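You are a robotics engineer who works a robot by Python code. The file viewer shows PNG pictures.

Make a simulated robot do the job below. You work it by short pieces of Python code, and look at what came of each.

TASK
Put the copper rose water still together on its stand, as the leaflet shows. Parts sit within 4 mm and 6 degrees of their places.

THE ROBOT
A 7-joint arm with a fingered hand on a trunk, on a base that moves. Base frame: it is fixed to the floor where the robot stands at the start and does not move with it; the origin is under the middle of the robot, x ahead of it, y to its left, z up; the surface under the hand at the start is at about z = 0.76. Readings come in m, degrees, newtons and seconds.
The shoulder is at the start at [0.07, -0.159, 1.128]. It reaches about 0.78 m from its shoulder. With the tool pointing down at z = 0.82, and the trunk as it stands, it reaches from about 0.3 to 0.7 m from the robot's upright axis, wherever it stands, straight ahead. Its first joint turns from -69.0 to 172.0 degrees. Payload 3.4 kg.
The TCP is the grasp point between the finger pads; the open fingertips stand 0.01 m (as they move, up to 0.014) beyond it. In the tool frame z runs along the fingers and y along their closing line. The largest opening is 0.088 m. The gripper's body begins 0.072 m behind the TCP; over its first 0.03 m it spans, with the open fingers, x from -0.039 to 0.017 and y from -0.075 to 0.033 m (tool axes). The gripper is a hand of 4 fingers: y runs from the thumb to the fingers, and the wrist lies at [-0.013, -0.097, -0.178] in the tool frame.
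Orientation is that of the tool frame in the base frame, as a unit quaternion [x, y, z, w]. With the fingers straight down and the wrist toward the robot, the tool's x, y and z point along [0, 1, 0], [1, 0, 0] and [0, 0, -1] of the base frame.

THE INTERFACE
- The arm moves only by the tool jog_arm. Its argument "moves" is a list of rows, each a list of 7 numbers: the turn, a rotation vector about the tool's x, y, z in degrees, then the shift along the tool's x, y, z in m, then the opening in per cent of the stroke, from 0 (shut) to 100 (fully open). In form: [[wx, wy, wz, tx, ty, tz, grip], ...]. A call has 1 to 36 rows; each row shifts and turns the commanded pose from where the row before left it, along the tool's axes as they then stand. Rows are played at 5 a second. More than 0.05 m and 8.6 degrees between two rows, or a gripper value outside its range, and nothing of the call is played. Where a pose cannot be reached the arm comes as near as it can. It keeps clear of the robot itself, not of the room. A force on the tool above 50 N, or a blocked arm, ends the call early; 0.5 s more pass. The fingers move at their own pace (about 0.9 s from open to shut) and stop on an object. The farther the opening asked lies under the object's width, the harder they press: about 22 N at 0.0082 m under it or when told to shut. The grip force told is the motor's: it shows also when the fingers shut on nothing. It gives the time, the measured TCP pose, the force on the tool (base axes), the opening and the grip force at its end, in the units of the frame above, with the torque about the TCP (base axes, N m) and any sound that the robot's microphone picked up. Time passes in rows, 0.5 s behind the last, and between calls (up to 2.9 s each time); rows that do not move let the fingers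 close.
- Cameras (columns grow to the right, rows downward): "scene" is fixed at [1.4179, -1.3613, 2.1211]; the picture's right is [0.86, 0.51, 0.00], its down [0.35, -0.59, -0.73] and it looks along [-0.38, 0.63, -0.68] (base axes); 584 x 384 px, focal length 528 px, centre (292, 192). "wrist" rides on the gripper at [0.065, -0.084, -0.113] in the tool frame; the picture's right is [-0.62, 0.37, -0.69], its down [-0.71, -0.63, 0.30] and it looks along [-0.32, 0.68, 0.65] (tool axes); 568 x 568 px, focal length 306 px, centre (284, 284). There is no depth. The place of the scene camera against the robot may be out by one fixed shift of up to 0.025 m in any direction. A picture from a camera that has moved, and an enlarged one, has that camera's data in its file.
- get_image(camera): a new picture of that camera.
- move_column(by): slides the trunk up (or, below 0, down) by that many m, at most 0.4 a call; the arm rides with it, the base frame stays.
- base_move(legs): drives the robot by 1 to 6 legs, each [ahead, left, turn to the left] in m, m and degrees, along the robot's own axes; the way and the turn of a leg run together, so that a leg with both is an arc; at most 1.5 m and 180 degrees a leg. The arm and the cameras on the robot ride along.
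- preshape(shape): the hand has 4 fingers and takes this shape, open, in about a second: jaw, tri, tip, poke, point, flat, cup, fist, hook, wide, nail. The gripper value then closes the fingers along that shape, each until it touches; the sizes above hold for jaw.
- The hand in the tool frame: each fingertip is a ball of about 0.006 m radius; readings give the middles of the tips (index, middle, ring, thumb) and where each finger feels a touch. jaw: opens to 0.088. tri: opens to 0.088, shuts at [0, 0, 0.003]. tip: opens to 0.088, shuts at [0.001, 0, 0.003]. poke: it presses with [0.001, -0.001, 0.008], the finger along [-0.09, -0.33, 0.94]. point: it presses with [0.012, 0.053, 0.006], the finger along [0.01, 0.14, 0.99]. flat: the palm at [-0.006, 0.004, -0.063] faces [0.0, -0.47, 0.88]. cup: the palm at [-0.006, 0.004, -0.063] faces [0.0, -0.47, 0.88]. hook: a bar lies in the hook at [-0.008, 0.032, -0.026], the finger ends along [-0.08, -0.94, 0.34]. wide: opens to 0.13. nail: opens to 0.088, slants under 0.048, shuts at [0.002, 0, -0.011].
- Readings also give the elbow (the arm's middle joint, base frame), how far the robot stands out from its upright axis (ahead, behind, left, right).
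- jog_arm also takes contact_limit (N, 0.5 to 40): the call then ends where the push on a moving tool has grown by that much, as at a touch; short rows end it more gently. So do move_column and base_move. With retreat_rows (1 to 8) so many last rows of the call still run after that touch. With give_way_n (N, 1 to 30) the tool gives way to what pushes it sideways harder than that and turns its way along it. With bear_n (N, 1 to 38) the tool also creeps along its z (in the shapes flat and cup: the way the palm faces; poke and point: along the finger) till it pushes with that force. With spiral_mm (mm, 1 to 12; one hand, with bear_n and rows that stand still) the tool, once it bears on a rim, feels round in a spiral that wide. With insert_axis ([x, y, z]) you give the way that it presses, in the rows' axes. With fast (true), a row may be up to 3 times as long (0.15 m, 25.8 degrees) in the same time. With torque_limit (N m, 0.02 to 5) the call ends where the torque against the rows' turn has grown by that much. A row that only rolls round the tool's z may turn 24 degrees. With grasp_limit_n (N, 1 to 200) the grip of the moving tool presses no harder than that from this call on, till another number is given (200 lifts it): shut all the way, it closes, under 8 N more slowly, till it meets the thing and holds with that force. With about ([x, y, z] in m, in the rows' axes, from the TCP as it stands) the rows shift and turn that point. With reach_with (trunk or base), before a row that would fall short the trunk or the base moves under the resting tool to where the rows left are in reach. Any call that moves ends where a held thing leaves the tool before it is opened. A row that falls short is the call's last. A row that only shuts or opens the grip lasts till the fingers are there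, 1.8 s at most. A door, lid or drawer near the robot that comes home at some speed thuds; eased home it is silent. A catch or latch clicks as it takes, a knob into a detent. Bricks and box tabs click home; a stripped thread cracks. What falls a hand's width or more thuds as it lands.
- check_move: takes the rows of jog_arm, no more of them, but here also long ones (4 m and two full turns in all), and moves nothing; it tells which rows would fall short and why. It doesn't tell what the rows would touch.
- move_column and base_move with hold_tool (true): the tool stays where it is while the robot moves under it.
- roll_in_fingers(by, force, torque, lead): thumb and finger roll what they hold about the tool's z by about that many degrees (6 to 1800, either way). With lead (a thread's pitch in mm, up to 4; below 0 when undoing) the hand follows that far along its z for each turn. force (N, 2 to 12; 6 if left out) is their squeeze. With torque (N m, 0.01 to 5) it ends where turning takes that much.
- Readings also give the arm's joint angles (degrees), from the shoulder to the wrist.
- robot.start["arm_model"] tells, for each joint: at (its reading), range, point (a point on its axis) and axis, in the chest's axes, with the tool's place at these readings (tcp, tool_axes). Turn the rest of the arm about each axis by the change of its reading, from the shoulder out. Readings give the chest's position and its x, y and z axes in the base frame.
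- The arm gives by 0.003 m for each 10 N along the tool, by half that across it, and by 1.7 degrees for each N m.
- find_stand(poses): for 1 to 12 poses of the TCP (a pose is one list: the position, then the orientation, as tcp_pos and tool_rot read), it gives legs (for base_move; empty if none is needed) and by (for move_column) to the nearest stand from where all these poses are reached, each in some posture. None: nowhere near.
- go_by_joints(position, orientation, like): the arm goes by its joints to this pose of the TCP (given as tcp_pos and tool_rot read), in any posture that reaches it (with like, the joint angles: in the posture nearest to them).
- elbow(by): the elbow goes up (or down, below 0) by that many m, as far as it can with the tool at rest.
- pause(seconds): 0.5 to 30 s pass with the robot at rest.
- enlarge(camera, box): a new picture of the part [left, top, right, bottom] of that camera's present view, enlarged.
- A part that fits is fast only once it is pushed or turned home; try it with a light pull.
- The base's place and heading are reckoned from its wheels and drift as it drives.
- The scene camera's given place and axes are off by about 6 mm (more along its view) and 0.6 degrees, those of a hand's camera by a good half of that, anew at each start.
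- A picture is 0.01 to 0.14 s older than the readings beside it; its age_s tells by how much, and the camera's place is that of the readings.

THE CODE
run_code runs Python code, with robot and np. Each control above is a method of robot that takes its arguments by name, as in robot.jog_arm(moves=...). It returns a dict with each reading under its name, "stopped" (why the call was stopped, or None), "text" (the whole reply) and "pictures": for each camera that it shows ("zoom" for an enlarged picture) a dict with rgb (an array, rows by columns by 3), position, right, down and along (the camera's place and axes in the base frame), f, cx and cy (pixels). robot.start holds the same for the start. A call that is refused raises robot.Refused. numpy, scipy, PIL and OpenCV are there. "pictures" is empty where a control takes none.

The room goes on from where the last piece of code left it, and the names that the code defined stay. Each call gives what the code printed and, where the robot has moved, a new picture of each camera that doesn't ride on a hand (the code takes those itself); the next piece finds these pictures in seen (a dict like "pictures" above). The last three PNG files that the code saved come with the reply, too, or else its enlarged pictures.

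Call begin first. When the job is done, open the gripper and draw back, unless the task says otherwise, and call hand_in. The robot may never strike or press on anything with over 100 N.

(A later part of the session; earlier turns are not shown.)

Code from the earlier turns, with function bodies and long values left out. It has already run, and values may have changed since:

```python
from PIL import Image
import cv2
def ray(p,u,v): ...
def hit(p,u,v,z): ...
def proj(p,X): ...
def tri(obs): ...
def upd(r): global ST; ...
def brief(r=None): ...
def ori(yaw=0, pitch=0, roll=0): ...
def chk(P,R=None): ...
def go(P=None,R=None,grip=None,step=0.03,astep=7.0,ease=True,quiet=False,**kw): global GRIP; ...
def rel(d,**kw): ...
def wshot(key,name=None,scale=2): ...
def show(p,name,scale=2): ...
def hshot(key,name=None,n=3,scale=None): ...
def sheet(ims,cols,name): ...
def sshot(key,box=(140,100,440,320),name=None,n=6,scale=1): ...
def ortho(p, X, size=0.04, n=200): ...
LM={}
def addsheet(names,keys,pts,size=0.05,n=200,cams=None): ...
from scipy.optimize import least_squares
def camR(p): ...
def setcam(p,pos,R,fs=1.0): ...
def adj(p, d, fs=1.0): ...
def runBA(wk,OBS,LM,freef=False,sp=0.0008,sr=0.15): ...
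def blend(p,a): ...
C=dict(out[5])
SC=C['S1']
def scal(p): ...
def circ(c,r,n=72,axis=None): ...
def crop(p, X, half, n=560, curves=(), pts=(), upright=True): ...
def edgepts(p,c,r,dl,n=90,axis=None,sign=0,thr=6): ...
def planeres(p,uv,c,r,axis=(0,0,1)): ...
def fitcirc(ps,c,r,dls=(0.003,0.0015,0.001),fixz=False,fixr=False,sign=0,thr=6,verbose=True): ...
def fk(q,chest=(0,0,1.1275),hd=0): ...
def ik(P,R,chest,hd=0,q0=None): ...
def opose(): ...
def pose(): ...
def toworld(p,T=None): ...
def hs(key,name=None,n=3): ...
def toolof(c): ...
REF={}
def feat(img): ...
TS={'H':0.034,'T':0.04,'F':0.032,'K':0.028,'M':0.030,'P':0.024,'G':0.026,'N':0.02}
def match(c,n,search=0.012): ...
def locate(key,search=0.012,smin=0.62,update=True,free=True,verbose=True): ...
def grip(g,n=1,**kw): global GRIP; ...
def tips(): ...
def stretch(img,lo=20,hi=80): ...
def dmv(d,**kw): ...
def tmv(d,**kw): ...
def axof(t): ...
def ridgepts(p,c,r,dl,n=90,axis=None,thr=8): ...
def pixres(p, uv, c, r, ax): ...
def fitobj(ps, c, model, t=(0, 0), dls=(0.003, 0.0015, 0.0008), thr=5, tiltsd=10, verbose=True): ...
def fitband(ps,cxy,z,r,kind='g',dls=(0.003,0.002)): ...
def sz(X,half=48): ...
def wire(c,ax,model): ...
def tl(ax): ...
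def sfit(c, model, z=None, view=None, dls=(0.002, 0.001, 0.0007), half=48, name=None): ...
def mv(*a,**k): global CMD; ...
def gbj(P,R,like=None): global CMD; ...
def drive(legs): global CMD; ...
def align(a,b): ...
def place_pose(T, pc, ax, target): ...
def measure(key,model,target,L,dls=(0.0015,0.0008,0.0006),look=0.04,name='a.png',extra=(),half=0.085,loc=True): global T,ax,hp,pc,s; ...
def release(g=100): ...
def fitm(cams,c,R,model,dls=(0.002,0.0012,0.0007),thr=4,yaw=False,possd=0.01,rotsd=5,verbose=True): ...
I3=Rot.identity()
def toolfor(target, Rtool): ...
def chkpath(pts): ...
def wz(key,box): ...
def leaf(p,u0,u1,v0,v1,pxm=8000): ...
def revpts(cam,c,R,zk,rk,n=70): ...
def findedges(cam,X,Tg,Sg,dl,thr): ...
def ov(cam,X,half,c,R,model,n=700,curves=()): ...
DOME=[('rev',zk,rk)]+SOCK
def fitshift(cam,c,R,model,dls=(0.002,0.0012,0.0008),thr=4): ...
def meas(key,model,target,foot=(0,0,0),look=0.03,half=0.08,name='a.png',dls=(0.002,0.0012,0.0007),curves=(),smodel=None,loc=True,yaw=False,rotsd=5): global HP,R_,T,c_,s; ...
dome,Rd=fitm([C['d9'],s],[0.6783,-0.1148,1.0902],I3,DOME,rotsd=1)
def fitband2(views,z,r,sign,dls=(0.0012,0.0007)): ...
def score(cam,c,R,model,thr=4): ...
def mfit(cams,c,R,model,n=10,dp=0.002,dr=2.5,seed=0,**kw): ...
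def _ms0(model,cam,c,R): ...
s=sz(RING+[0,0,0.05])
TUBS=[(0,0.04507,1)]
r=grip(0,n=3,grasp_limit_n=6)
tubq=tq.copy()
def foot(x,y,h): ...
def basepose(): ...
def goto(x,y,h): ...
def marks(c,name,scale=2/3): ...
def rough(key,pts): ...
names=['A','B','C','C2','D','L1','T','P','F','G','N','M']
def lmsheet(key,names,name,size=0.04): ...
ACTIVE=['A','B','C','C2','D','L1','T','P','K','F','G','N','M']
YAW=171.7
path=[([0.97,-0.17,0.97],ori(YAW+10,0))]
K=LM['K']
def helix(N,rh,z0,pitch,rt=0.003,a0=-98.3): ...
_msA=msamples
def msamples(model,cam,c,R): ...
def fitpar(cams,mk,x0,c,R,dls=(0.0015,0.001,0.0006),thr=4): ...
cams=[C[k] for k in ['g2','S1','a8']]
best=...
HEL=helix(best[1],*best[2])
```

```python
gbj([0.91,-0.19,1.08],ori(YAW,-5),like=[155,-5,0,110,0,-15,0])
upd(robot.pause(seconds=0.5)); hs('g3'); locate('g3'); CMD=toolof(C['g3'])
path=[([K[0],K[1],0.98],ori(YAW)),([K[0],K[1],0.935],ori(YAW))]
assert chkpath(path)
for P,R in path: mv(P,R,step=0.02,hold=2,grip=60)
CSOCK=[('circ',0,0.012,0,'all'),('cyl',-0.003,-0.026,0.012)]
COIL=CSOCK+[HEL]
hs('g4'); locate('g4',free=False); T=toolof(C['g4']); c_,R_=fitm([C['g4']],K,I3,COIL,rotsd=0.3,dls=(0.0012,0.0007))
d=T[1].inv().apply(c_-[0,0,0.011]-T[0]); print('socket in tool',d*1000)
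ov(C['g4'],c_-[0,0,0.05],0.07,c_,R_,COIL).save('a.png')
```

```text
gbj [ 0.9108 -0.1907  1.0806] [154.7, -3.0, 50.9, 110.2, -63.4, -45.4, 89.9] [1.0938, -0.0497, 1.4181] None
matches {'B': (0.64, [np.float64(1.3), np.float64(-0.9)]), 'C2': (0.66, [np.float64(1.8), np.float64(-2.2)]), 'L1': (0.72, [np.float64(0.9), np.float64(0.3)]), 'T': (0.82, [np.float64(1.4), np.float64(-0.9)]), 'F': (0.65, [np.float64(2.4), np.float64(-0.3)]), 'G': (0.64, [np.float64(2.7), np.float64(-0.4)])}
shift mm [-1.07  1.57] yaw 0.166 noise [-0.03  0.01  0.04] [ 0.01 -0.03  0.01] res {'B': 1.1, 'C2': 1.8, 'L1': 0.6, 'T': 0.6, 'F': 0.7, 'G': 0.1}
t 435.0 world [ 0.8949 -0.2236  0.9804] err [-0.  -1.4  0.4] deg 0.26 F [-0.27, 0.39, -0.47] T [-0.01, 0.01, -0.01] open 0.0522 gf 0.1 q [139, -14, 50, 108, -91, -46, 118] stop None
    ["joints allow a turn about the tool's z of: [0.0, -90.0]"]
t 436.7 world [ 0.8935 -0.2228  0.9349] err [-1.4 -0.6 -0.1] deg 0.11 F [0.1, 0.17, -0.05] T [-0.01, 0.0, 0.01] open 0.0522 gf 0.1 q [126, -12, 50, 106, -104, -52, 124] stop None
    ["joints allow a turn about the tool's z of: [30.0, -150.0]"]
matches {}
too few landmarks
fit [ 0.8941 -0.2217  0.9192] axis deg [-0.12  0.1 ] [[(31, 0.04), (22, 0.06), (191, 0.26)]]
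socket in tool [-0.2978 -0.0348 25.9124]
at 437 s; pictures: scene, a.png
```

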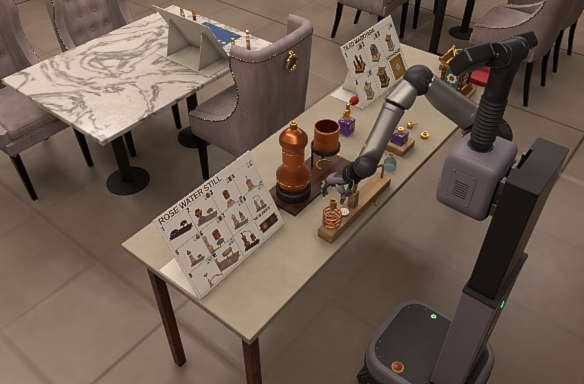

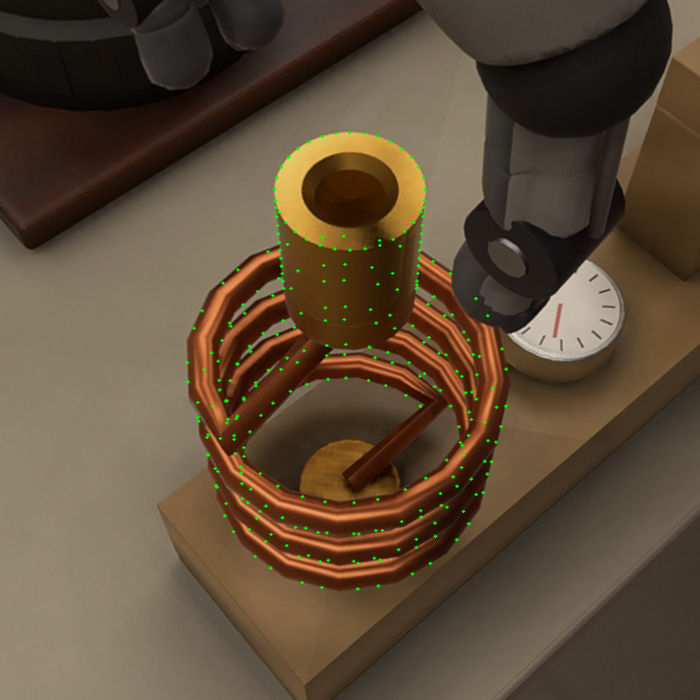

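```python
x,sc=fitpar([C['g4']],lambda y:[('circ',y[0],y[1],0,(100,180))],[-0.118,0.012],c_,I3); print('collar',x,sc)
x1,sc=fitpar([C['g1'],C['d2']],lambda y:[('circ',y[0],y[1],0,'all')],[-0.118,0.012],K,I3); print('collar',x1,sc)
tmv([d[0],d[1]+0.0003,0],quiet=True)
r=tmv([0,0,d[2]],step=0.005,contact_limit=3,hold=2); tips()
assert not r['stopped']
grip(0,grasp_limit_n=6); tips()
r=grip(0,n=3,grasp_limit_n=18); tips(); print(r.get('mean force'))
r=dmv([0,0,0.012],step=0.002,ease=False,contact_limit=6,hold=2)
assert not r['stopped']
r=dmv([0,0,0.043],step=0.004,ease=False,contact_limit=5,hold=3); tips()
HP=(np.array([0,0,-0.011]),CMD[1].inv())
ACTIVE.remove('K')
e=meas('g5',COIL,K,look=-0.04,half=0.095,loc=False,smodel=[HEL])
```

```text
Traceback (most recent call last):
  File "code84", line 2, in <module>
    x,sc=fitpar([C['g4']],lambda y:[('circ',y[0],y[1],0,(100,180))],[-0.118,0.012],c_,I3); print('collar',x,sc)
         ~~~~~~^^^^^^^^^^^^^^^^^^^^^^^^^^^^^^^^^^^^^^^^^^^^^^^^^^^^^^^^^^^^^^^^^^^^^^^^^^
  File "code82", line 24, in fitpar
    x=least_squares(f,x,loss='cauchy',f_scale=.15,x_scale=1e-3).x
      ~~~~~~~~~~~~~^^^^^^^^^^^^^^^^^^^^^^^^^^^^^^^^^^^^^^^^^^^^
  File "code82", line 23, in <lambda>
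    f=lambda y:np.r_[np.concatenate([(((proj(cam,msamples(mk(y),cam,c,R)[0])-E)*nr).sum(1)/sc*1000)[ok] for cam,ok,E,nr,sc in D]),(y-x)*10]
                                        ~~~~~~~~~~~~~~~~~~~~~~~~~~~~~~~~~~~~^~
ValueError: operands could not be broadcast together with shapes (41,2) (15,2)
at 437 s; pictures: none, as the robot has not moved
```

```python
x,sc=fitpar([C['g4']],lambda y:[('circ',y[0],0.012,0,(100,180))],[-0.118],c_,I3); print('collar',x,sc)
x1,sc=fitpar([C['a8'],C['d2'],C['g2']],lambda y:[('circ',y[0],0.012,0,(100,180))],[-0.118],K,I3); print('collar',x1,sc)
tmv([d[0],d[1]+0.0003,0],quiet=True)
r=tmv([0,0,d[2]],step=0.005,contact_limit=3,hold=2); tips()
assert not r['stopped']
grip(0,grasp_limit_n=6); tips()
r=grip(0,n=3,grasp_limit_n=18); tips(); print(r.get('mean force'))
r=dmv([0,0,0.012],step=0.002,ease=False,contact_limit=6,hold=2)
assert not r['stopped']
r=dmv([0,0,0.043],step=0.004,ease=False,contact_limit=5,hold=3); tips()
HP=(np.array([0,0,-0.011]),CMD[1].inv())
ACTIVE.remove('K')
e=meas('g5',COIL,K,look=-0.04,half=0.095,loc=False,smodel=[HEL])
```

```text
collar [-0.1156] 0.3866030892680057
collar [-0.1153] 0.2231318439866915
t 439.1 world [ 0.8923 -0.224   0.9083] err [-2.4 -2.1 -0.8] deg 0.11 F [-0.1, -0.13, 0.11] T [0.01, 0.01, 0.0] open 0.0522 gf 0.1 q [121, -13, 50, 105, -108, -54, 126] stop None
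    ["joints allow a turn about the tool's z of: [40.0, -150.0]"]
open 0.0522 gf 0.1 [[7.8, 32.3, 3.7], [-6.9, 32.1, 3.7], [-20.3, -5.6, -45.2], [0.0, -32.9, 1.8]] {}
open 0.0173 gf 4.8 [[7.3, 11.2, 3.3], [-6.5, 13.2, 4.0], [-21.1, -5.5, -49.7], [0.5, -18.3, 2.0]] {'touch': [[0.005, 0.0087, 0.0028], [-0.0049, 0.0099, 0.004], None, [0.0, -0.0127, 0.0015]]}
open 0.0153 gf 12.9 [[8.5, 10.9, 3.5], [-7.7, 11.3, 3.1], [-20.8, -4.3, -53.7], [0.3, -16.9, 2.4]] {'touch': [[0.0053, 0.0078, 0.0026], [-0.0053, 0.0086, 0.0027], None, [0.0005, -0.013, 0.0013]]}
[0.23, 0.23, -0.13]
t 444.3 world [ 0.8938 -0.2236  0.9207] err [-0.9 -1.7 -0.4] deg 0.26 F [0.27, 0.12, -1.51] T [0.0, -0.01, -0.01] open 0.0136 gf 17.8 q [123, -12, 51, 106, -107, -54, 124] stop None
    ['touch: [[0.006, 0.0082, 0.0038], [-0.0047, 0.0096, 0.004], -, [-0.0001, -0.0127, 0.0028]]', "joints allow a turn about the tool's z of: [40.0, -150.0]"]
t 447.2 world [ 0.8922 -0.2228  0.9642] err [-2.5 -0.9  0.1] deg 0.2 F [-0.09, 0.07, -1.74] T [-0.04, 0.01, -0.02] open 0.013 gf 18.3 q [127, -8, 55, 107, -101, -56, 118] stop None
    ['touch: [[0.006, 0.0077, 0.0032], [-0.0044, 0.0104, 0.0045], -, [0.0007, -0.0127, 0.0021]]', "joints allow a turn about the tool's z of: [40.0, -70.0]"]
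open 0.013 gf 18.3 [[7.7, 11.4, 3.5], [-6.3, 11.7, 3.3], [-21.7, -3.8, -54.6], [1.6, -16.2, 1.9]] {'touch': [[0.006, 0.0077, 0.0032], [-0.0044, 0.0104, 0.0045], None, [0.0007, -0.0127, 0.0021]]}
fit [ 0.8926 -0.222   0.9748] axis deg [-1.04  0.6 ] [[(27, 0.04), (16, 0.07), (194, 0.21)]]
shiftfit n 214 med 0.28
scene-wrist mm [ 0.62 -0.41 -0.69]
foot-target mm [-1.62 -0.25 53.62] in tool [ -0.3  -0.1 -10.5] [-0.37  1.06]
at 447 s; pictures: scene, a.png
```

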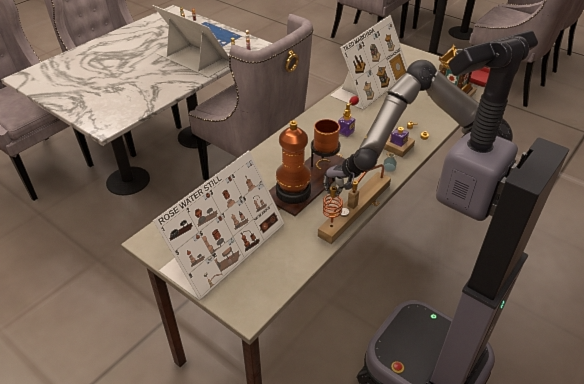

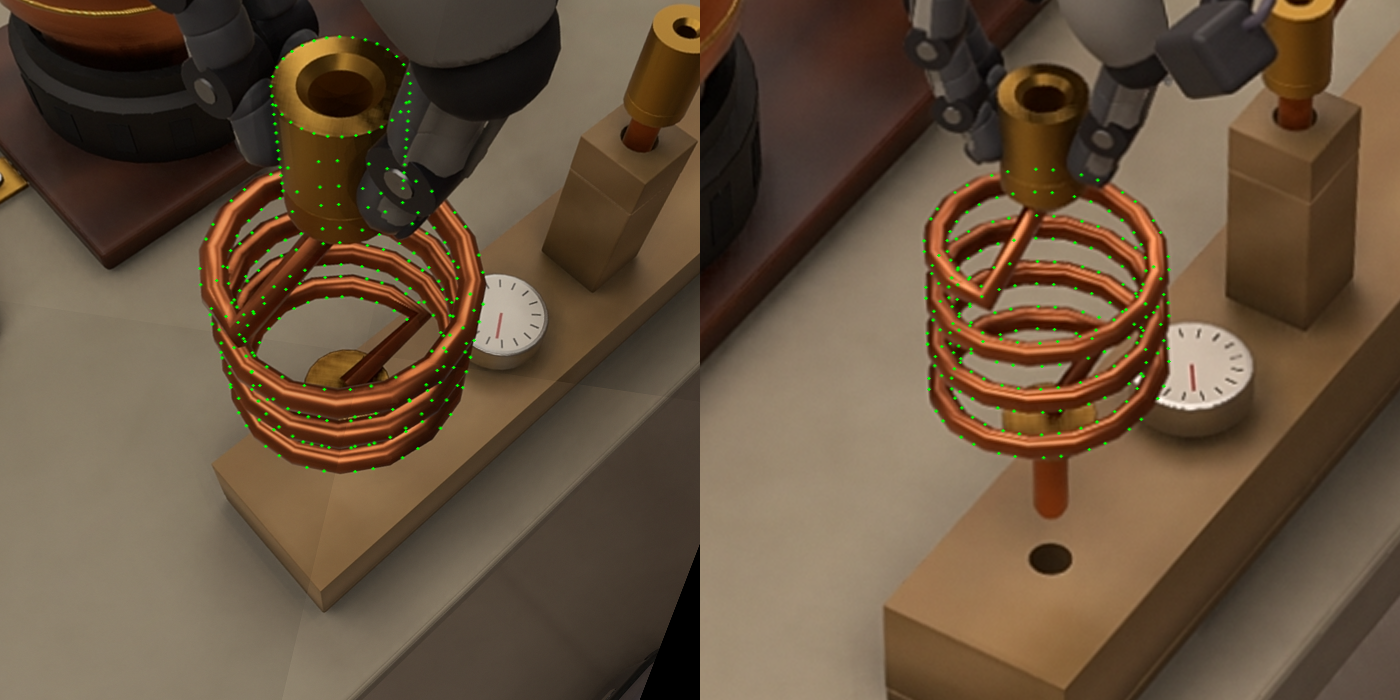

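```python
q=crop(s,K+[0,0,-0.04],0.095,700)
print('rack top',tri([(q,350,559),(dict(position=K+[0,0,1],along=np.array([0,0,-1.]),right=np.array([1.,0,0]),down=np.array([0,-1.,0]),f=1000,cx=0,cy=0),0,0)])[0])
x,sc=fitpar([s],lambda y:[('cyl',-0.138,-0.152,y[0])],[0.0047],c_,R_); print('peg r',x,sc); pr=x[0]
ims=[]
for L in (0.156,0.158,0.160,0.162): ims.append(crop(s,c_+R_.apply([0,0,-0.15]),0.02,300,curves=[circ(c_+R_.apply([0,0,-L]),pr*0.8,24),circ(c_+R_.apply([0,0,-0.1155]),0.012,24),circ(c_+R_.apply([0,0,-0.1235]),0.012,24)])['im'])
sheet(ims,4,'b.png')
CL=0.159
CMD=T
Pt,Rt=toolfor([tubq[0],tubq[1],0.964+CL+0.008],ori(YAW))
path=[([0.89,-0.21,1.12],Rt),([0.84,0.02,1.14],Rt),([Pt[0],Pt[1],1.14],Rt),(Pt,Rt)]
assert chkpath(path)
for P,R in path: mv(P,R,step=0.02,hold=2)
PEG=[('cyl',-0.138,-0.154,pr)]
e=meas('g6',COIL,tubq,foot=(0,0,-CL),look=0.075,half=0.095,smodel=[HEL]+PEG+CSOCK[1:],curves=[circ(tubq,0.045)],yaw=True)
c2,R2=fitm([s,C['g6']],c_,R_,COIL+PEG,dls=(0.001,0.0007),yaw=True); print((c2+R2.apply([0,0,-CL])-tubq)*1000,R2.as_rotvec(degrees=True))
```

```text
rack top [ 0.8949 -0.2222  0.7984]
peg r [0.0048] 0.8886484220355357
t 449.7 world [ 0.8905 -0.2098  1.1211] err [0.5 0.2 1.1] deg 0.25 F [-0.11, -0.15, -1.68] T [0.0, -0.01, -0.02] open 0.013 gf 17.8 q [141, 4, 68, 104, -82, -66, 96] stop None
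    ['touch: [[0.0059, 0.0085, 0.0032], [-0.0051, 0.0102, 0.0041], -, [0.0014, -0.0124, 0.0014]]', "joints allow a turn about the tool's z of: [50.0, -180.0]"]
t 454.1 world [0.84   0.0189 1.1403] err [-0.  -1.1  0.3] deg 0.3 F [-0.08, -0.03, -1.54] T [0.02, 0.02, -0.04] open 0.013 gf 18.0 q [142, 41, 54, 111, -88, -62, 66] stop None
    ['touch: [[0.007, 0.0078, 0.0034], [-0.0049, 0.0097, 0.0039], -, [0.0009, -0.0134, 0.002]]', "joints allow a turn about the tool's z of: [140.0, -150.0]"]
t 456.9 world [0.7084 0.0829 1.1408] err [ 1.6 -0.8  0.8] deg 0.33 F [-0.15, 0.18, -1.47] T [0.03, -0.03, 0.04] open 0.013 gf 17.9 q [126, 30, 56, 71, -80, -56, 39] stop None
    ['touch: [[0.007, 0.0081, 0.003], [-0.0052, 0.0107, 0.004], -, [0.0008, -0.0128, 0.0024]]', "joints allow a turn about the tool's z of: [70.0, -70.0]"]
t 457.8 world [0.7083 0.0836 1.1225] err [ 1.5 -0.1  2. ] deg 0.33 F [-0.21, 0.0, -1.68] T [0.01, -0.02, -0.02] open 0.013 gf 18.5 q [125, 30, 54, 74, -81, -54, 41] stop None
    ['touch: [[0.007, 0.0072, 0.003], [-0.0047, 0.0102, 0.0044], -, [0.0009, -0.0133, 0.0026]]', "joints allow a turn about the tool's z of: [80.0, -70.0]"]
too few landmarks
lm []
fit [0.709  0.0844 1.133 ] axis deg [0.12 0.76] [[(28, 0.05), (16, 0.06), (195, 0.22)]]
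shiftfit n 249 med 0.32
scene-wrist mm [ 0.31 -0.49 -0.94]
foot-target mm [ 1.81 -2.08  9.07] in tool [ -0.1  -0.2 -10.9] [-0.93  1.3 ]
fit [0.7089 0.0845 1.1314] axis deg [0.32 0.4 ] [[(32, 0.08), (19, 0.53), (215, 0.31), (14, 0.44)], [(12, 0.56), (15, 0.11), (194, 0.25), (8, 0.34)]]
[ 0.8873 -0.5519  8.3687] [-0.402   0.3201  0.9221]
at 458 s; pictures: scene, b.png, a.png
```

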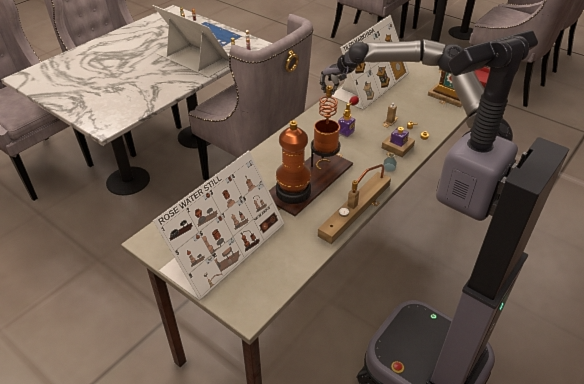

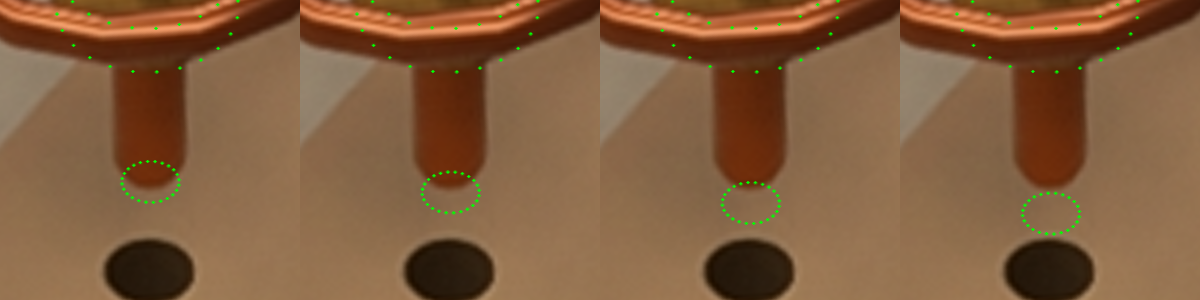

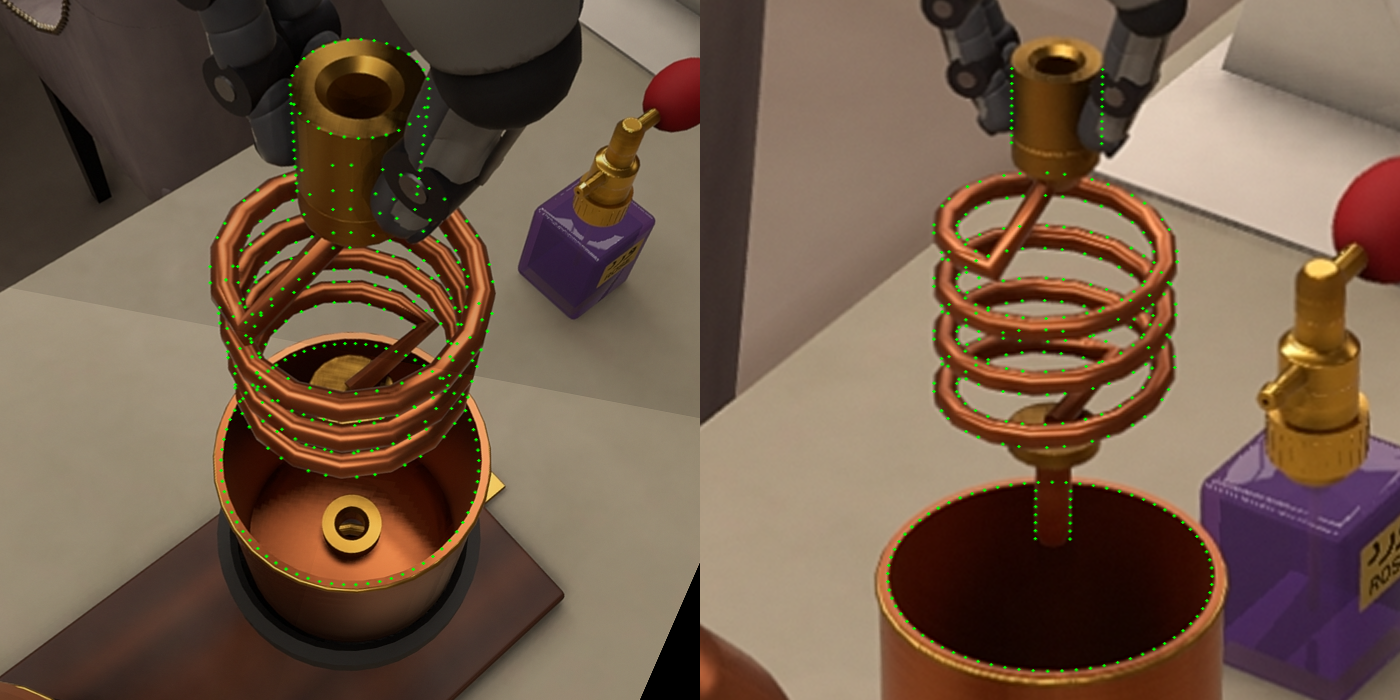

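```python
CL=0.1555; PEG=[('cyl',-0.137,-0.150,pr)]
def locm(key,objs,dls=(0.002,0.001,0.0007),sp=0.0008,sr=0.12,update=False):
    c0=C[key]; x=np.zeros(6)
    for dl in dls:
        cam=adj(c0,x); D=[(c,R,m)+findedges(cam,*msamples(m,cam,c,R)[:3],dl,4) for c,R,m in objs]
        def rs(y):
            cm=adj(c0,y); return [(((proj(cm,msamples(m,cm,c,R)[0])-E)*nr).sum(1)/sc*1000)[ok] for c,R,m,ok,E,nr,sc in D]
        x=least_squares(lambda y:np.r_[np.concatenate(rs(y)),y[:3]/sp*0.5,y[3:]/np.radians(sr)*0.5],x,loss='cauchy',f_scale=.2,x_scale=1e-3).x
    print('locm shift',np.round(camR(c0).apply(x[:3])*1000,2),'rot',np.round(np.degrees(x[3:]),2),[(len(r),round(float(np.median(np.abs(r))),2)) for r in rs(x) if len(r)])
    C[key]=adj(c0,x); return C[key]
TUBM=[('circ',0,0.04507,1,(0,120)),('circ',-0.0825,0.0076,1,'all'),('circ',-0.0825,0.0129,-1,'all')]
def coilmeas(key,objs,name='a.png',smodel=None,look=0.075,shot=True):
    global T,c_,R_,HP,s
    if shot: hs(key); s=sz(tubq+[0,0,look])
    locm(key,objs); T=toolof(C[key])
    cw,Rw=fitm([C[key]],T[0]+T[1].apply(HP[0]),T[1]*HP[1],COIL,yaw=True,dls=(0.0012,0.0007)); HP=(T[1].inv().apply(cw-T[0]),T[1].inv()*Rw)
    print(' wrist only: tip-axis mm',np.round((cw+Rw.apply([0,0,-CL])-tubq)*1000,2))
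    sm=smodel or COIL+PEG
    cs,Rs=fitm([s],cw,Rw,sm,dls=(0.0015,0.0008),possd=0.0003,rotsd=0.2); print(' scene: tip-axis mm',np.round((cs+Rs.apply([0,0,-CL])-tubq)*1000,2))
    c_,R_=fitm([s,C[key]],(cs+cw)/2,Rw,sm,dls=(0.001,0.0007),yaw=True); e=c_+R_.apply([0,0,-CL])-tubq; print(' joint: tip-axis mm',np.round(e*1000,2))
    sheet([ov(q,tubq+[0,0,look],0.095,c_,R_,sm,curves=[circ(tubq,0.045),circ(tubq-[0,0,0.0825],0.0076,24)]) for q in (C[key],s)],2,name); return e
e=coilmeas('g6',[(tubq,I3,TUBM)],shot=False)
```

```text
locm shift [ 0.31 -1.32 -1.44] rot [ 0.02 -0.    0.01] [(107, 0.05)]
fit [0.7092 0.0831 1.1316] axis deg [0.13 0.77] [[(28, 0.05), (16, 0.07), (194, 0.23)]]
 wrist only: tip-axis mm [ 1.72 -2.93 12.07]
fit [0.7075 0.0876 1.1293] axis deg [0.13 0.78] [[(32, 0.1), (20, 0.57), (216, 0.3), (12, 0.4)]]
 scene: tip-axis mm [0.01 1.59 9.77]
fit [0.7094 0.0839 1.1319] axis deg [0.12 0.84] [[(32, 0.12), (20, 0.52), (220, 0.27), (12, 0.41)], [(26, 0.33), (15, 0.21), (183, 0.28), (8, 0.16)]]
 joint: tip-axis mm [ 1.96 -2.28 12.37]
at 458 s; pictures: a.png
```

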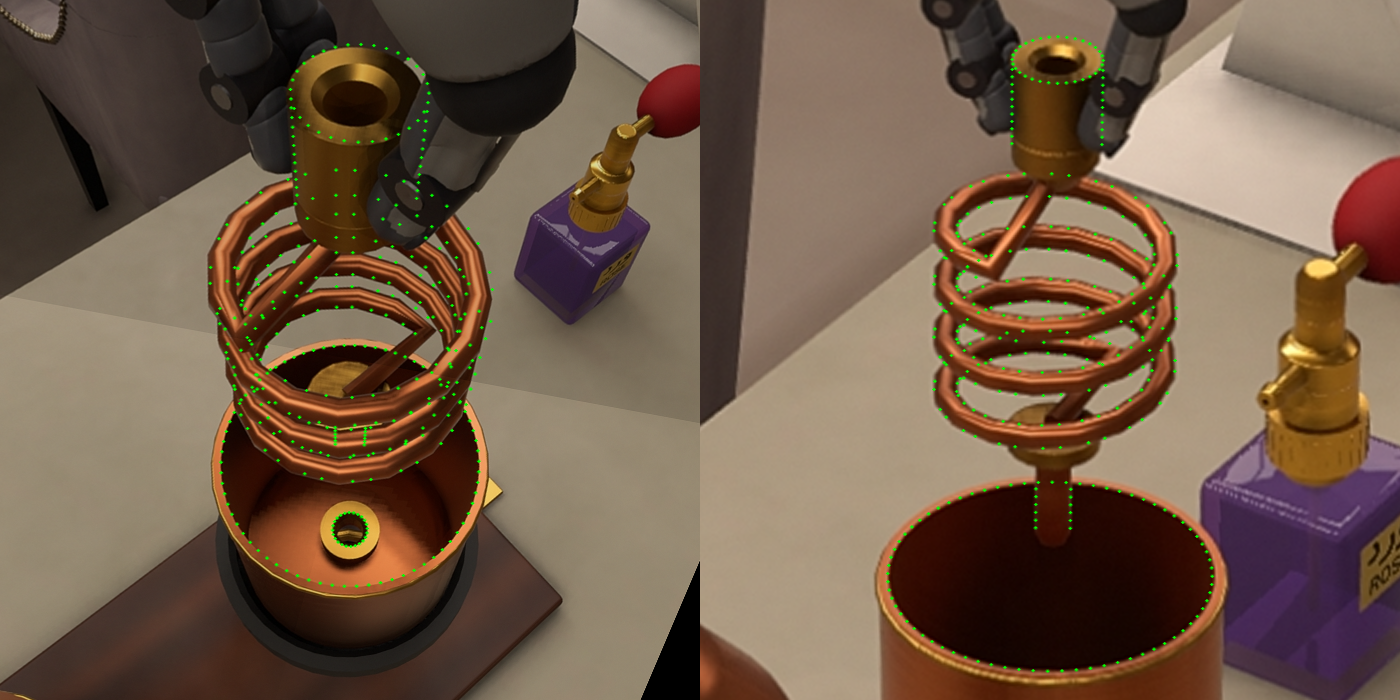

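```python
def settle(c,R,target):
    # move so that the part (now at c,R) is upright with its origin at target
    Q=align(R.apply([0,0,1]),[0,0,1]); return np.array(target)+Q.apply(T[0]-c),Q*T[1]
Pt,Rt=settle(c_,R_,[tubq[0],tubq[1],1.125]); mv(Pt,Rt,frm=T,step=0.004,hold=1)
r=mv([Pt[0],Pt[1],Pt[2]-(1.125-1.042)],step=0.006,contact_limit=3,hold=3)
e=coilmeas('g7',[(tubq,I3,[('circ',0,0.04507,1,'all')])],smodel=CSOCK+[('tube',HEL[1][:26],HEL[2])],look=0.02)
```

```text
t 458.7 world [0.7043 0.0842 1.1134] err [-2.2  1.1 -0.4] deg 0.16 F [-0.3, -0.3, -1.2] T [0.0, -0.01, 0.02] open 0.0131 gf 17.9 q [124, 30, 56, 73, -83, -54, 41] stop None
    ['touch: [[0.0059, 0.0075, 0.0034], [-0.0051, 0.01, 0.0032], -, [0.001, -0.0129, 0.002]]', "joints allow a turn about the tool's z of: [80.0, -70.0]"]
t 462.9 world [0.7039 0.0839 1.0312] err [-2.6  0.8  0.4] deg 0.16 F [0.05, -0.18, -1.68] T [0.02, 0.02, -0.03] open 0.0134 gf 18.1 q [118, 31, 50, 78, -90, -45, 50] stop None
    ['touch: [[0.0066, 0.0089, 0.0033], [-0.0056, 0.01, 0.0034], -, [0.001, -0.0132, 0.002]]', "joints allow a turn about the tool's z of: [80.0, -70.0]"]
locm shift [ 0.89 -1.13 -0.87] rot [-0.02 -0.01  0.  ] [(70, 0.04)]
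fit [0.7056 0.0843 1.0407] axis deg [-0.08  0.67] [[(28, 0.07), (16, 0.06), (190, 0.2)]]
 wrist only: tip-axis mm [ -1.36  -1.42 -78.76]
fit [0.7059 0.0852 1.0407] axis deg [0.21 0.3 ] [[(31, 0.08), (21, 0.65), (98, 0.34)]]
 scene: tip-axis mm [ -1.81   0.49 -78.8 ]
fit [0.7066 0.0835 1.0419] axis deg [0.32 0.38] [[(31, 0.08), (21, 0.68), (98, 0.3)], [(27, 0.12), (16, 0.12), (78, 0.3)]]
 joint: tip-axis mm [ -1.42  -1.43 -77.56]
at 463 s; pictures: scene, a.png
```

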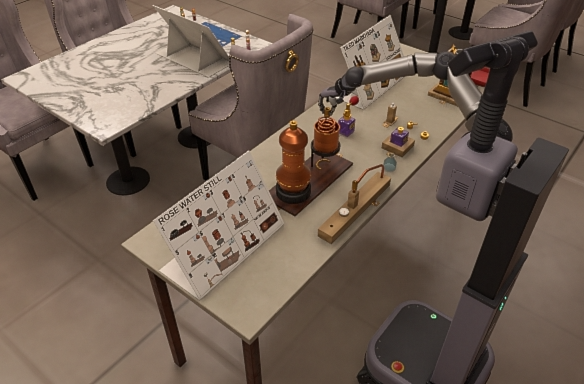

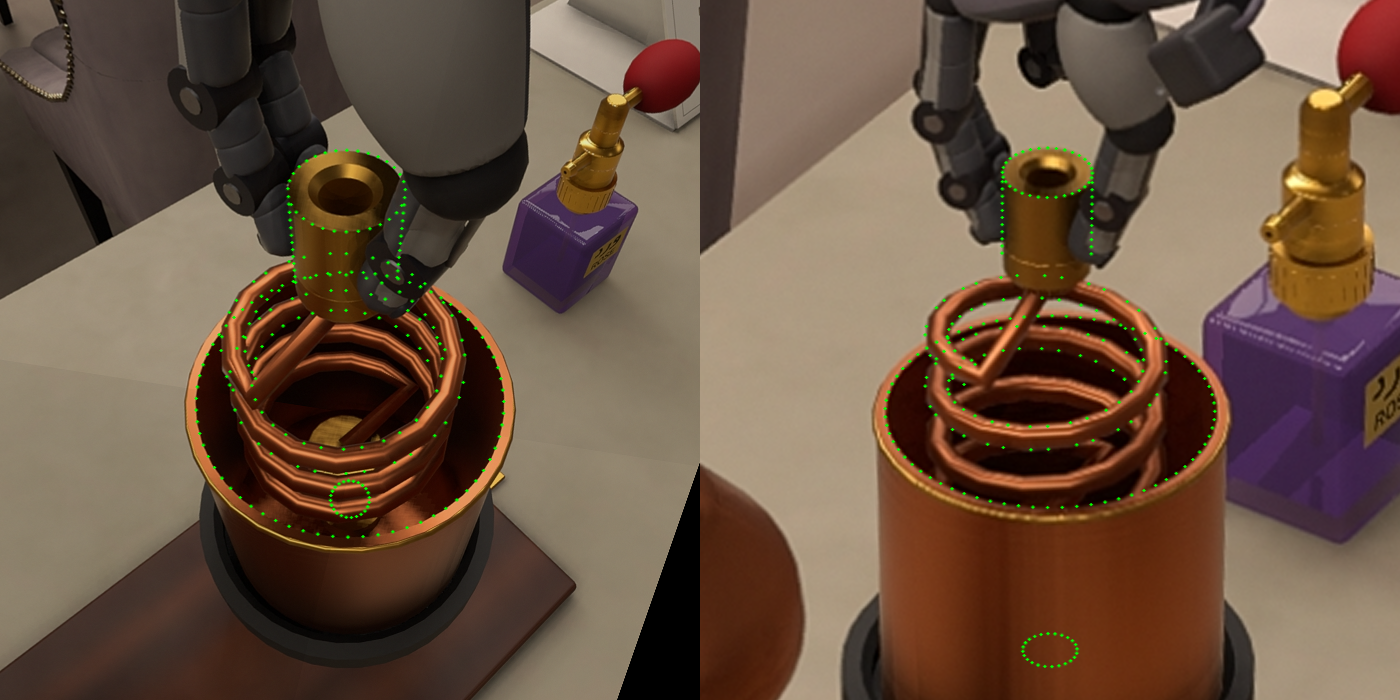

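```python
cm=np.array([0.7061,0.0839,1.0413]); Rm=align([0,0,1],[np.radians(0.12),np.radians(0.52),1])
Tm=T; Pt,Rt=settle(cm,Rm,[tubq[0],tubq[1],cm[2]]); mv(Pt,Rt,frm=T,hold=2)
r=dmv([0,0,-0.014],step=0.001,ease=False,contact_limit=3,hold=2)
if not r['stopped']: r=dmv([0,0,-0.03],step=0.0015,ease=False,contact_limit=3.5)
print(upd(robot.pause(seconds=1))['mean force'])
e=coilmeas('g8',[(tubq,I3,[('circ',0,0.04507,1,'all')])],smodel=CSOCK,look=0.02)
```

```text
t 463.6 world [0.7054 0.0852 1.0317] err [-1.2  1.3  1.2] deg 0.07 F [-0.4, -0.01, -1.6] T [-0.01, 0.02, 0.02] open 0.0134 gf 17.7 q [118, 30, 50, 78, -90, -45, 50] stop None
    ['touch: [[0.0057, 0.0086, 0.0029], [-0.0058, 0.0098, 0.004], -, [0.0016, -0.0133, 0.0023]]', "joints allow a turn about the tool's z of: [80.0, -70.0]"]
t 467.2 world [0.7068 0.0836 1.0174] err [ 0.3 -0.3  0.9] deg 0.27 F [0.05, -0.12, -1.76] T [0.02, 0.01, -0.04] open 0.0134 gf 17.6 q [117, 30, 49, 78, -92, -44, 52] stop None
    ['touch: [[0.0062, 0.0082, 0.0036], [-0.0043, 0.0092, 0.0042], -, [0.001, -0.0129, 0.0017]]', "joints allow a turn about the tool's z of: [80.0, -70.0]"]
t 472.1 world [0.7066 0.085  0.9918] err [-0.   1.1  5.3] deg 0.18 F [0.4, 0.3, -0.2] T [-0.01, 0.0, -0.01] open 0.0141 gf 18.0 q [115, 29, 47, 78, -94, -41, 54] stop stopped in row 21: the force on the tool changed by as much as was asked; the commanded pose now lies on the row's line, as far along as the tool got
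    ['touch: [[0.0051, 0.0081, 0.0024], [-0.0059, 0.0094, 0.005], -, [0.0003, -0.0134, 0.0014]]', "joints allow a turn about the tool's z of: [80.0, -70.0]", "stopped in row 21: the force on the tool changed by as much as was asked; the commanded pose now lies on the row's line, as far along as the tool got"]
[0.02, -0.24, 0.53]
locm shift [ 0.01 -1.54 -0.64] rot [0.01 0.   0.  ] [(70, 0.04)]
fit [0.7067 0.0859 1.0021] axis deg [-0.06  0.57] [[(28, 0.04), (17, 0.1), (164, 0.22)]]
 wrist only: tip-axis mm [  -0.29    0.44 -117.43]
fit [0.7072 0.0863 1.0022] axis deg [-0.12  0.58] [[(32, 0.06), (21, 0.56)]]
 scene: tip-axis mm [   0.32    0.8  -117.34]
fit [0.7078 0.0848 1.0033] axis deg [-0.41  0.73] [[(32, 0.08), (21, 0.52)], [(27, 0.11), (17, 0.05)]]
 joint: tip-axis mm [   1.72   -1.02 -116.19]
at 473 s; pictures: scene, a.png
```

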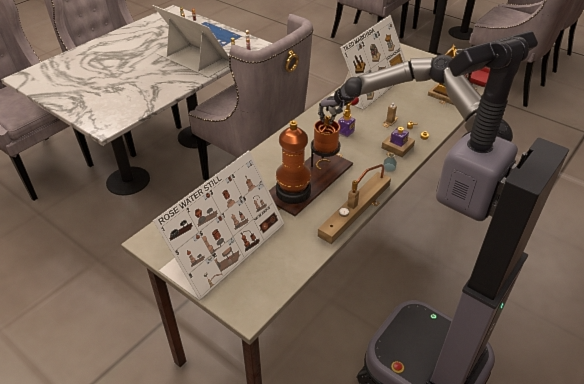

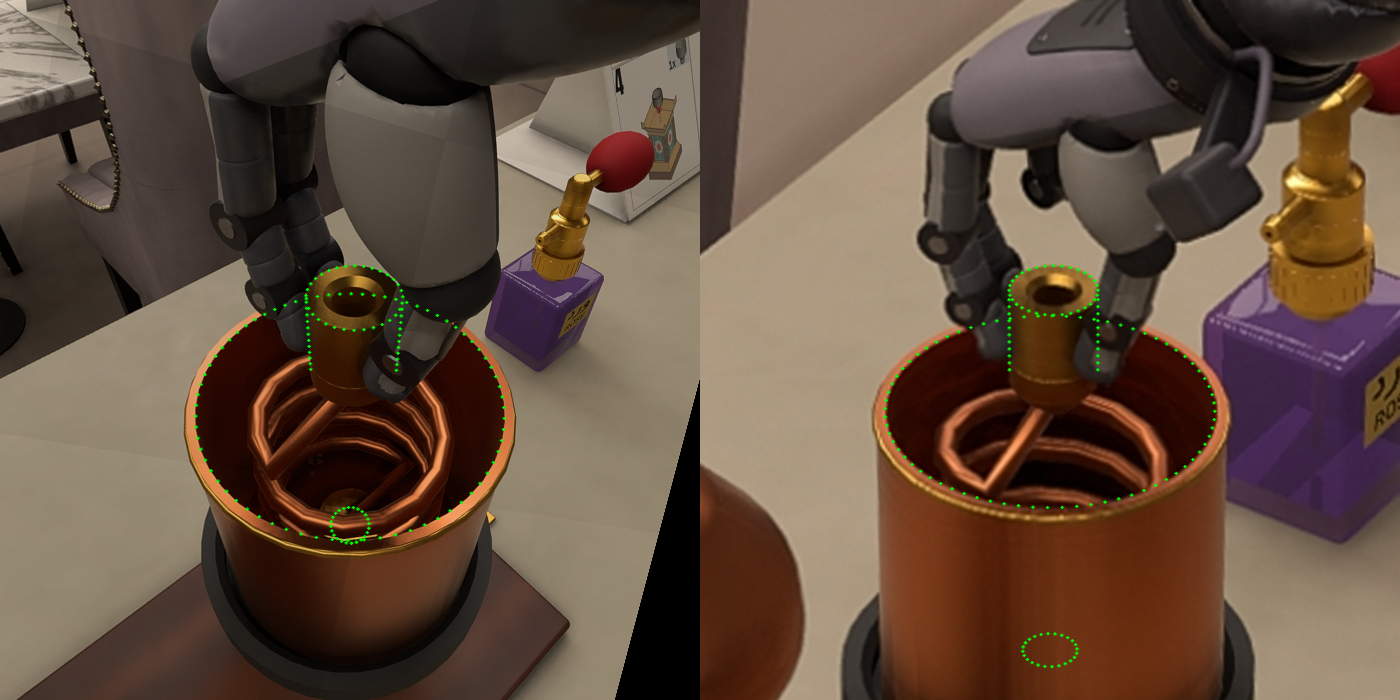

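```python
dmv([0,-0.0005,0],quiet=True)
release(60)
dmv([0,0,0.025],step=0.005,contact_limit=2.5); tips()
P=[0.76,0.02,1.14]; R=ori(YAW,-10); assert chkpath([([0.72,0.07,1.10],None),(P,R)]); mv([0.72,0.07,1.10],step=0.02); mv(P,R,step=0.02,hold=3)
hs('g9','b.png'); locate('g9',free=False); s=sz([0.693,-0.015,1.04])
coil,Rc=fitm([C['g9'],s],[0.7072,0.0842,1.003],I3,COIL[:2]+[('tube',HEL[1][:17],HEL[2])],rotsd=0.5,yaw=True,dls=(0.002,0.001,0.0007))
dome2,Rd=fitm([C['g9'],s],dome,I3,DOME,rotsd=0.5)
print('spacing',np.linalg.norm((coil-dome2)[:2]),coil[2]-dome2[2],Rc.as_rotvec(degrees=True))
sheet([ov(q,coil-[0,0,0.02],0.06,coil,Rc,COIL[:2],n=500) for q in (C['g9'],s)]+[ov(C['g9'],dome2-[0,0,0.02],0.06,dome2,Rd,DOME,n=500)],3,'a.png')
tq=sfit(tubq,TUBS)
```

```text
open 0.0548 gf 0.0 [[8.0, 32.0, 2.5], [-6.7, 33.1, 3.8], [-21.1, -6.5, -46.3], [-0.5, -32.9, 3.6]] {}
t 478.7 world [0.7077 0.0844 1.0164] err [ 1.1 -0.1 -0.4] deg 0.0 F [-0.1, 0.3, 0.6] T [-0.01, -0.02, 0.01] open 0.0548 gf 0.0 q [118, 30, 48, 78, -91, -43, 52] stop None
    ["joints allow a turn about the tool's z of: [80.0, -70.0]"]
open 0.0548 gf 0.0 [[8.0, 32.0, 2.5], [-6.7, 33.1, 3.8], [-21.1, -6.5, -46.3], [-0.5, -32.9, 3.6]] {}
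t 480.5 world [0.7204 0.072  1.1008] err [0.4 2.  0.8] deg 0.11 F [0.1, 0.7, 0.4] T [-0.04, -0.01, 0.01] open 0.0548 gf 0.1 q [126, 30, 52, 79, -84, -52, 47] stop None
    ["joints allow a turn about the tool's z of: [80.0, -80.0]"]
t 482.6 world [0.7599 0.0184 1.1403] err [-0.1 -1.6  0.3] deg 0.34 F [0.18, 0.03, -0.07] T [0.01, 0.03, -0.01] open 0.0549 gf 0.1 q [129, 26, 58, 77, -72, -67, 44] stop None
    ["joints allow a turn about the tool's z of: [80.0, -80.0]"]
matches {'D': (0.63, [np.float64(-1.8), np.float64(0.5)]), 'F': (0.66, [np.float64(-0.9), np.float64(0.5)])}
shift mm [ 0.11 -0.04] yaw -0.02 noise [-0.14  0.08 -0.  ] [-0.08 -0.04  0.04] res {'D': 1.1, 'F': 0.6}
fit [0.7078 0.0854 1.0024] axis deg [-0.32  0.14] [[(32, 0.2), (22, 0.21), (60, 0.35)], [(32, 0.07), (22, 0.17), (44, 0.43)]]
fit [ 0.6774 -0.1138  1.0896] axis deg [-0.25  0.09] [[(60, 0.34), (32, 0.06), (16, 0.05)], [(140, 0.12), (32, 0.1), (16, 0.17)]]
spacing 0.20145815539567713 -0.08725402776874103 [-0.1426 -0.3169  0.3303]
sfit [0.7077 0.0839] [(87, 0.03)]
at 483 s; pictures: scene, b.png, a.png
```

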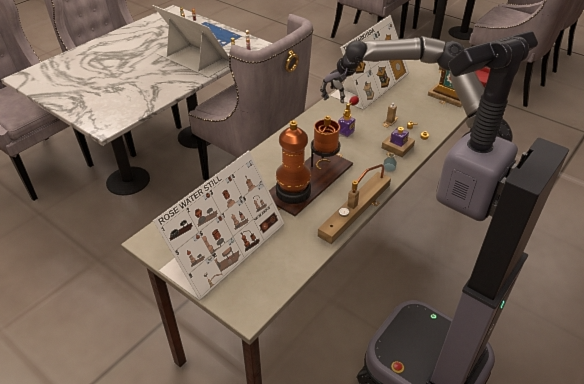

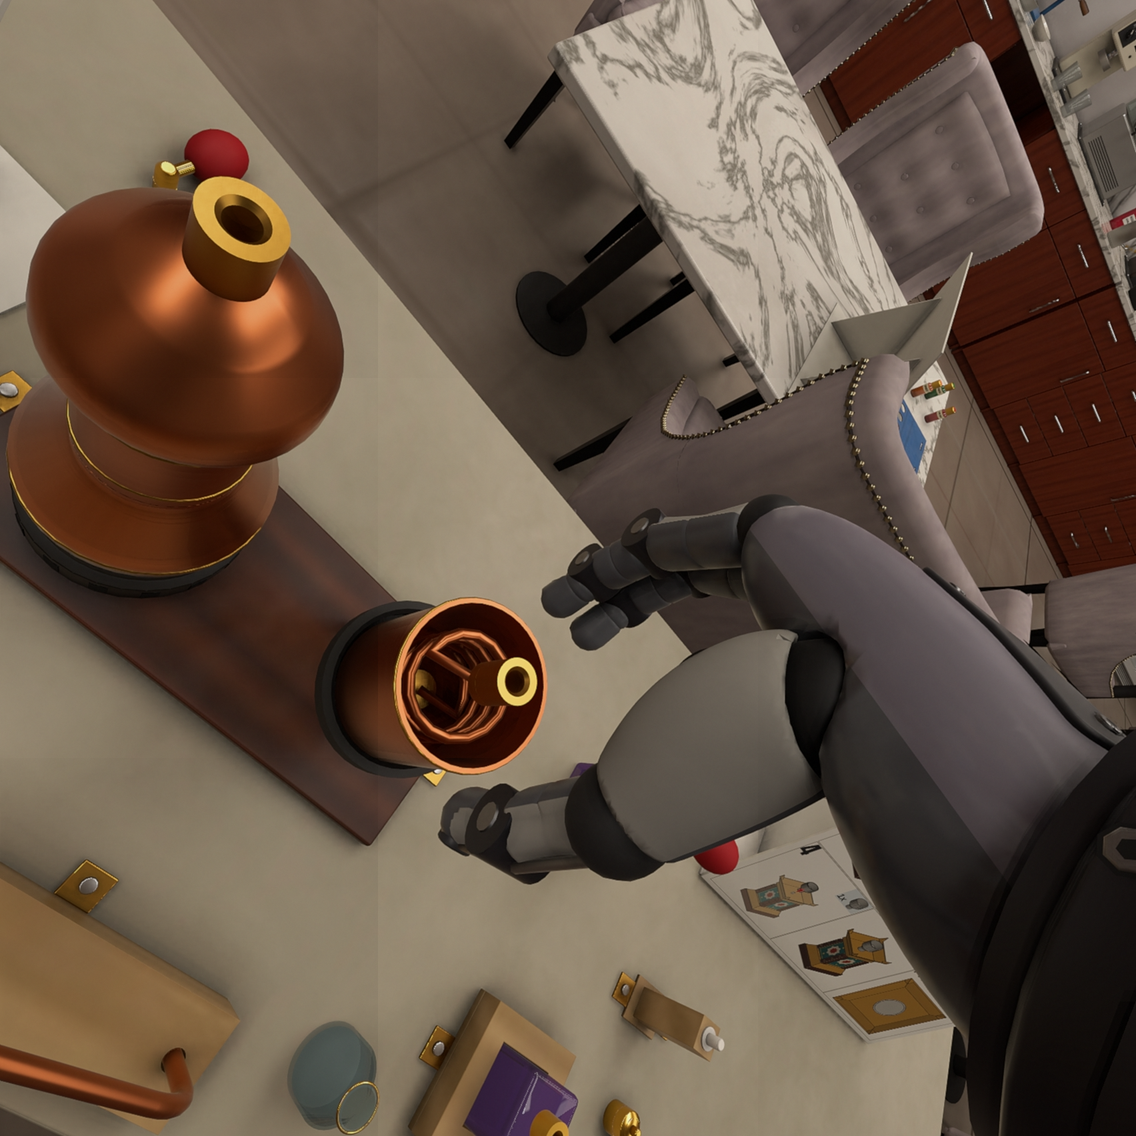

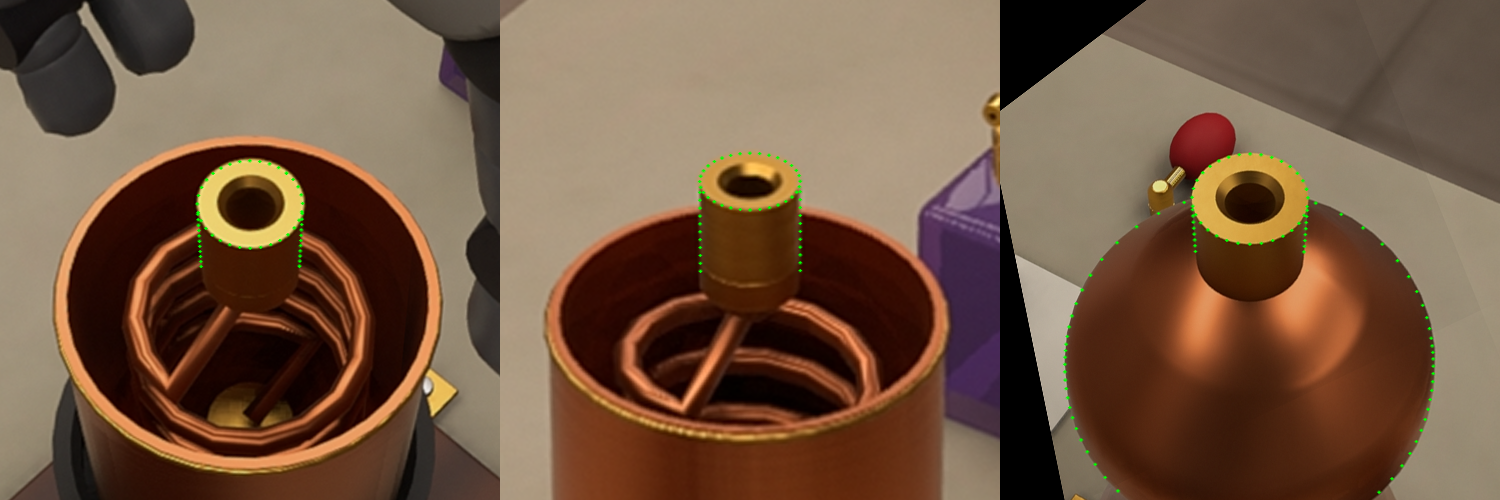

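```python
Pp=LM['P'].copy()
h2=tri([(C['g2'],656*1.5,1017*1.5),(C['a6'],201*1.5,108*1.5),(SC,1451,465),(C['g9'],173*1.5,1058*1.5)]); print(h2)
uu=(h2[0]-Pp)*[1,1,0]; print(np.linalg.norm(uu)); uu/=np.linalg.norm(uu); print(np.degrees(np.arctan2(uu[1],uu[0])))
def side(p,O,uu,u0,u1,z0,z1,pxm=5000):
    u,v=np.meshgrid(np.arange(u0,u1,1/pxm),np.arange(z1,z0,-1/pxm))
    P=O+u[...,None]*uu+v[...,None]*np.array([0,0,1.]); uv=proj(p,P)-.5
    im=cv2.remap(np.asarray(p['rgb']),uv[...,0].astype(np.float32),uv[...,1].astype(np.float32),cv2.INTER_CUBIC)
    return Image.fromarray(im)
sheet([side(C[k],Pp,uu,-0.03,0.23,-0.13,0.02) for k in ['a6','S1']],1,'a.png')
```

```text
(array([0.9428, 0.1035, 0.7982]), [array([ 0.9, -0.8]), array([-0.7,  2.9]), array([-0.4, -0.2]), array([-1.5,  4.2])])
0.19935937209722535
81.5979941781257
at 483 s; pictures: a.png
```

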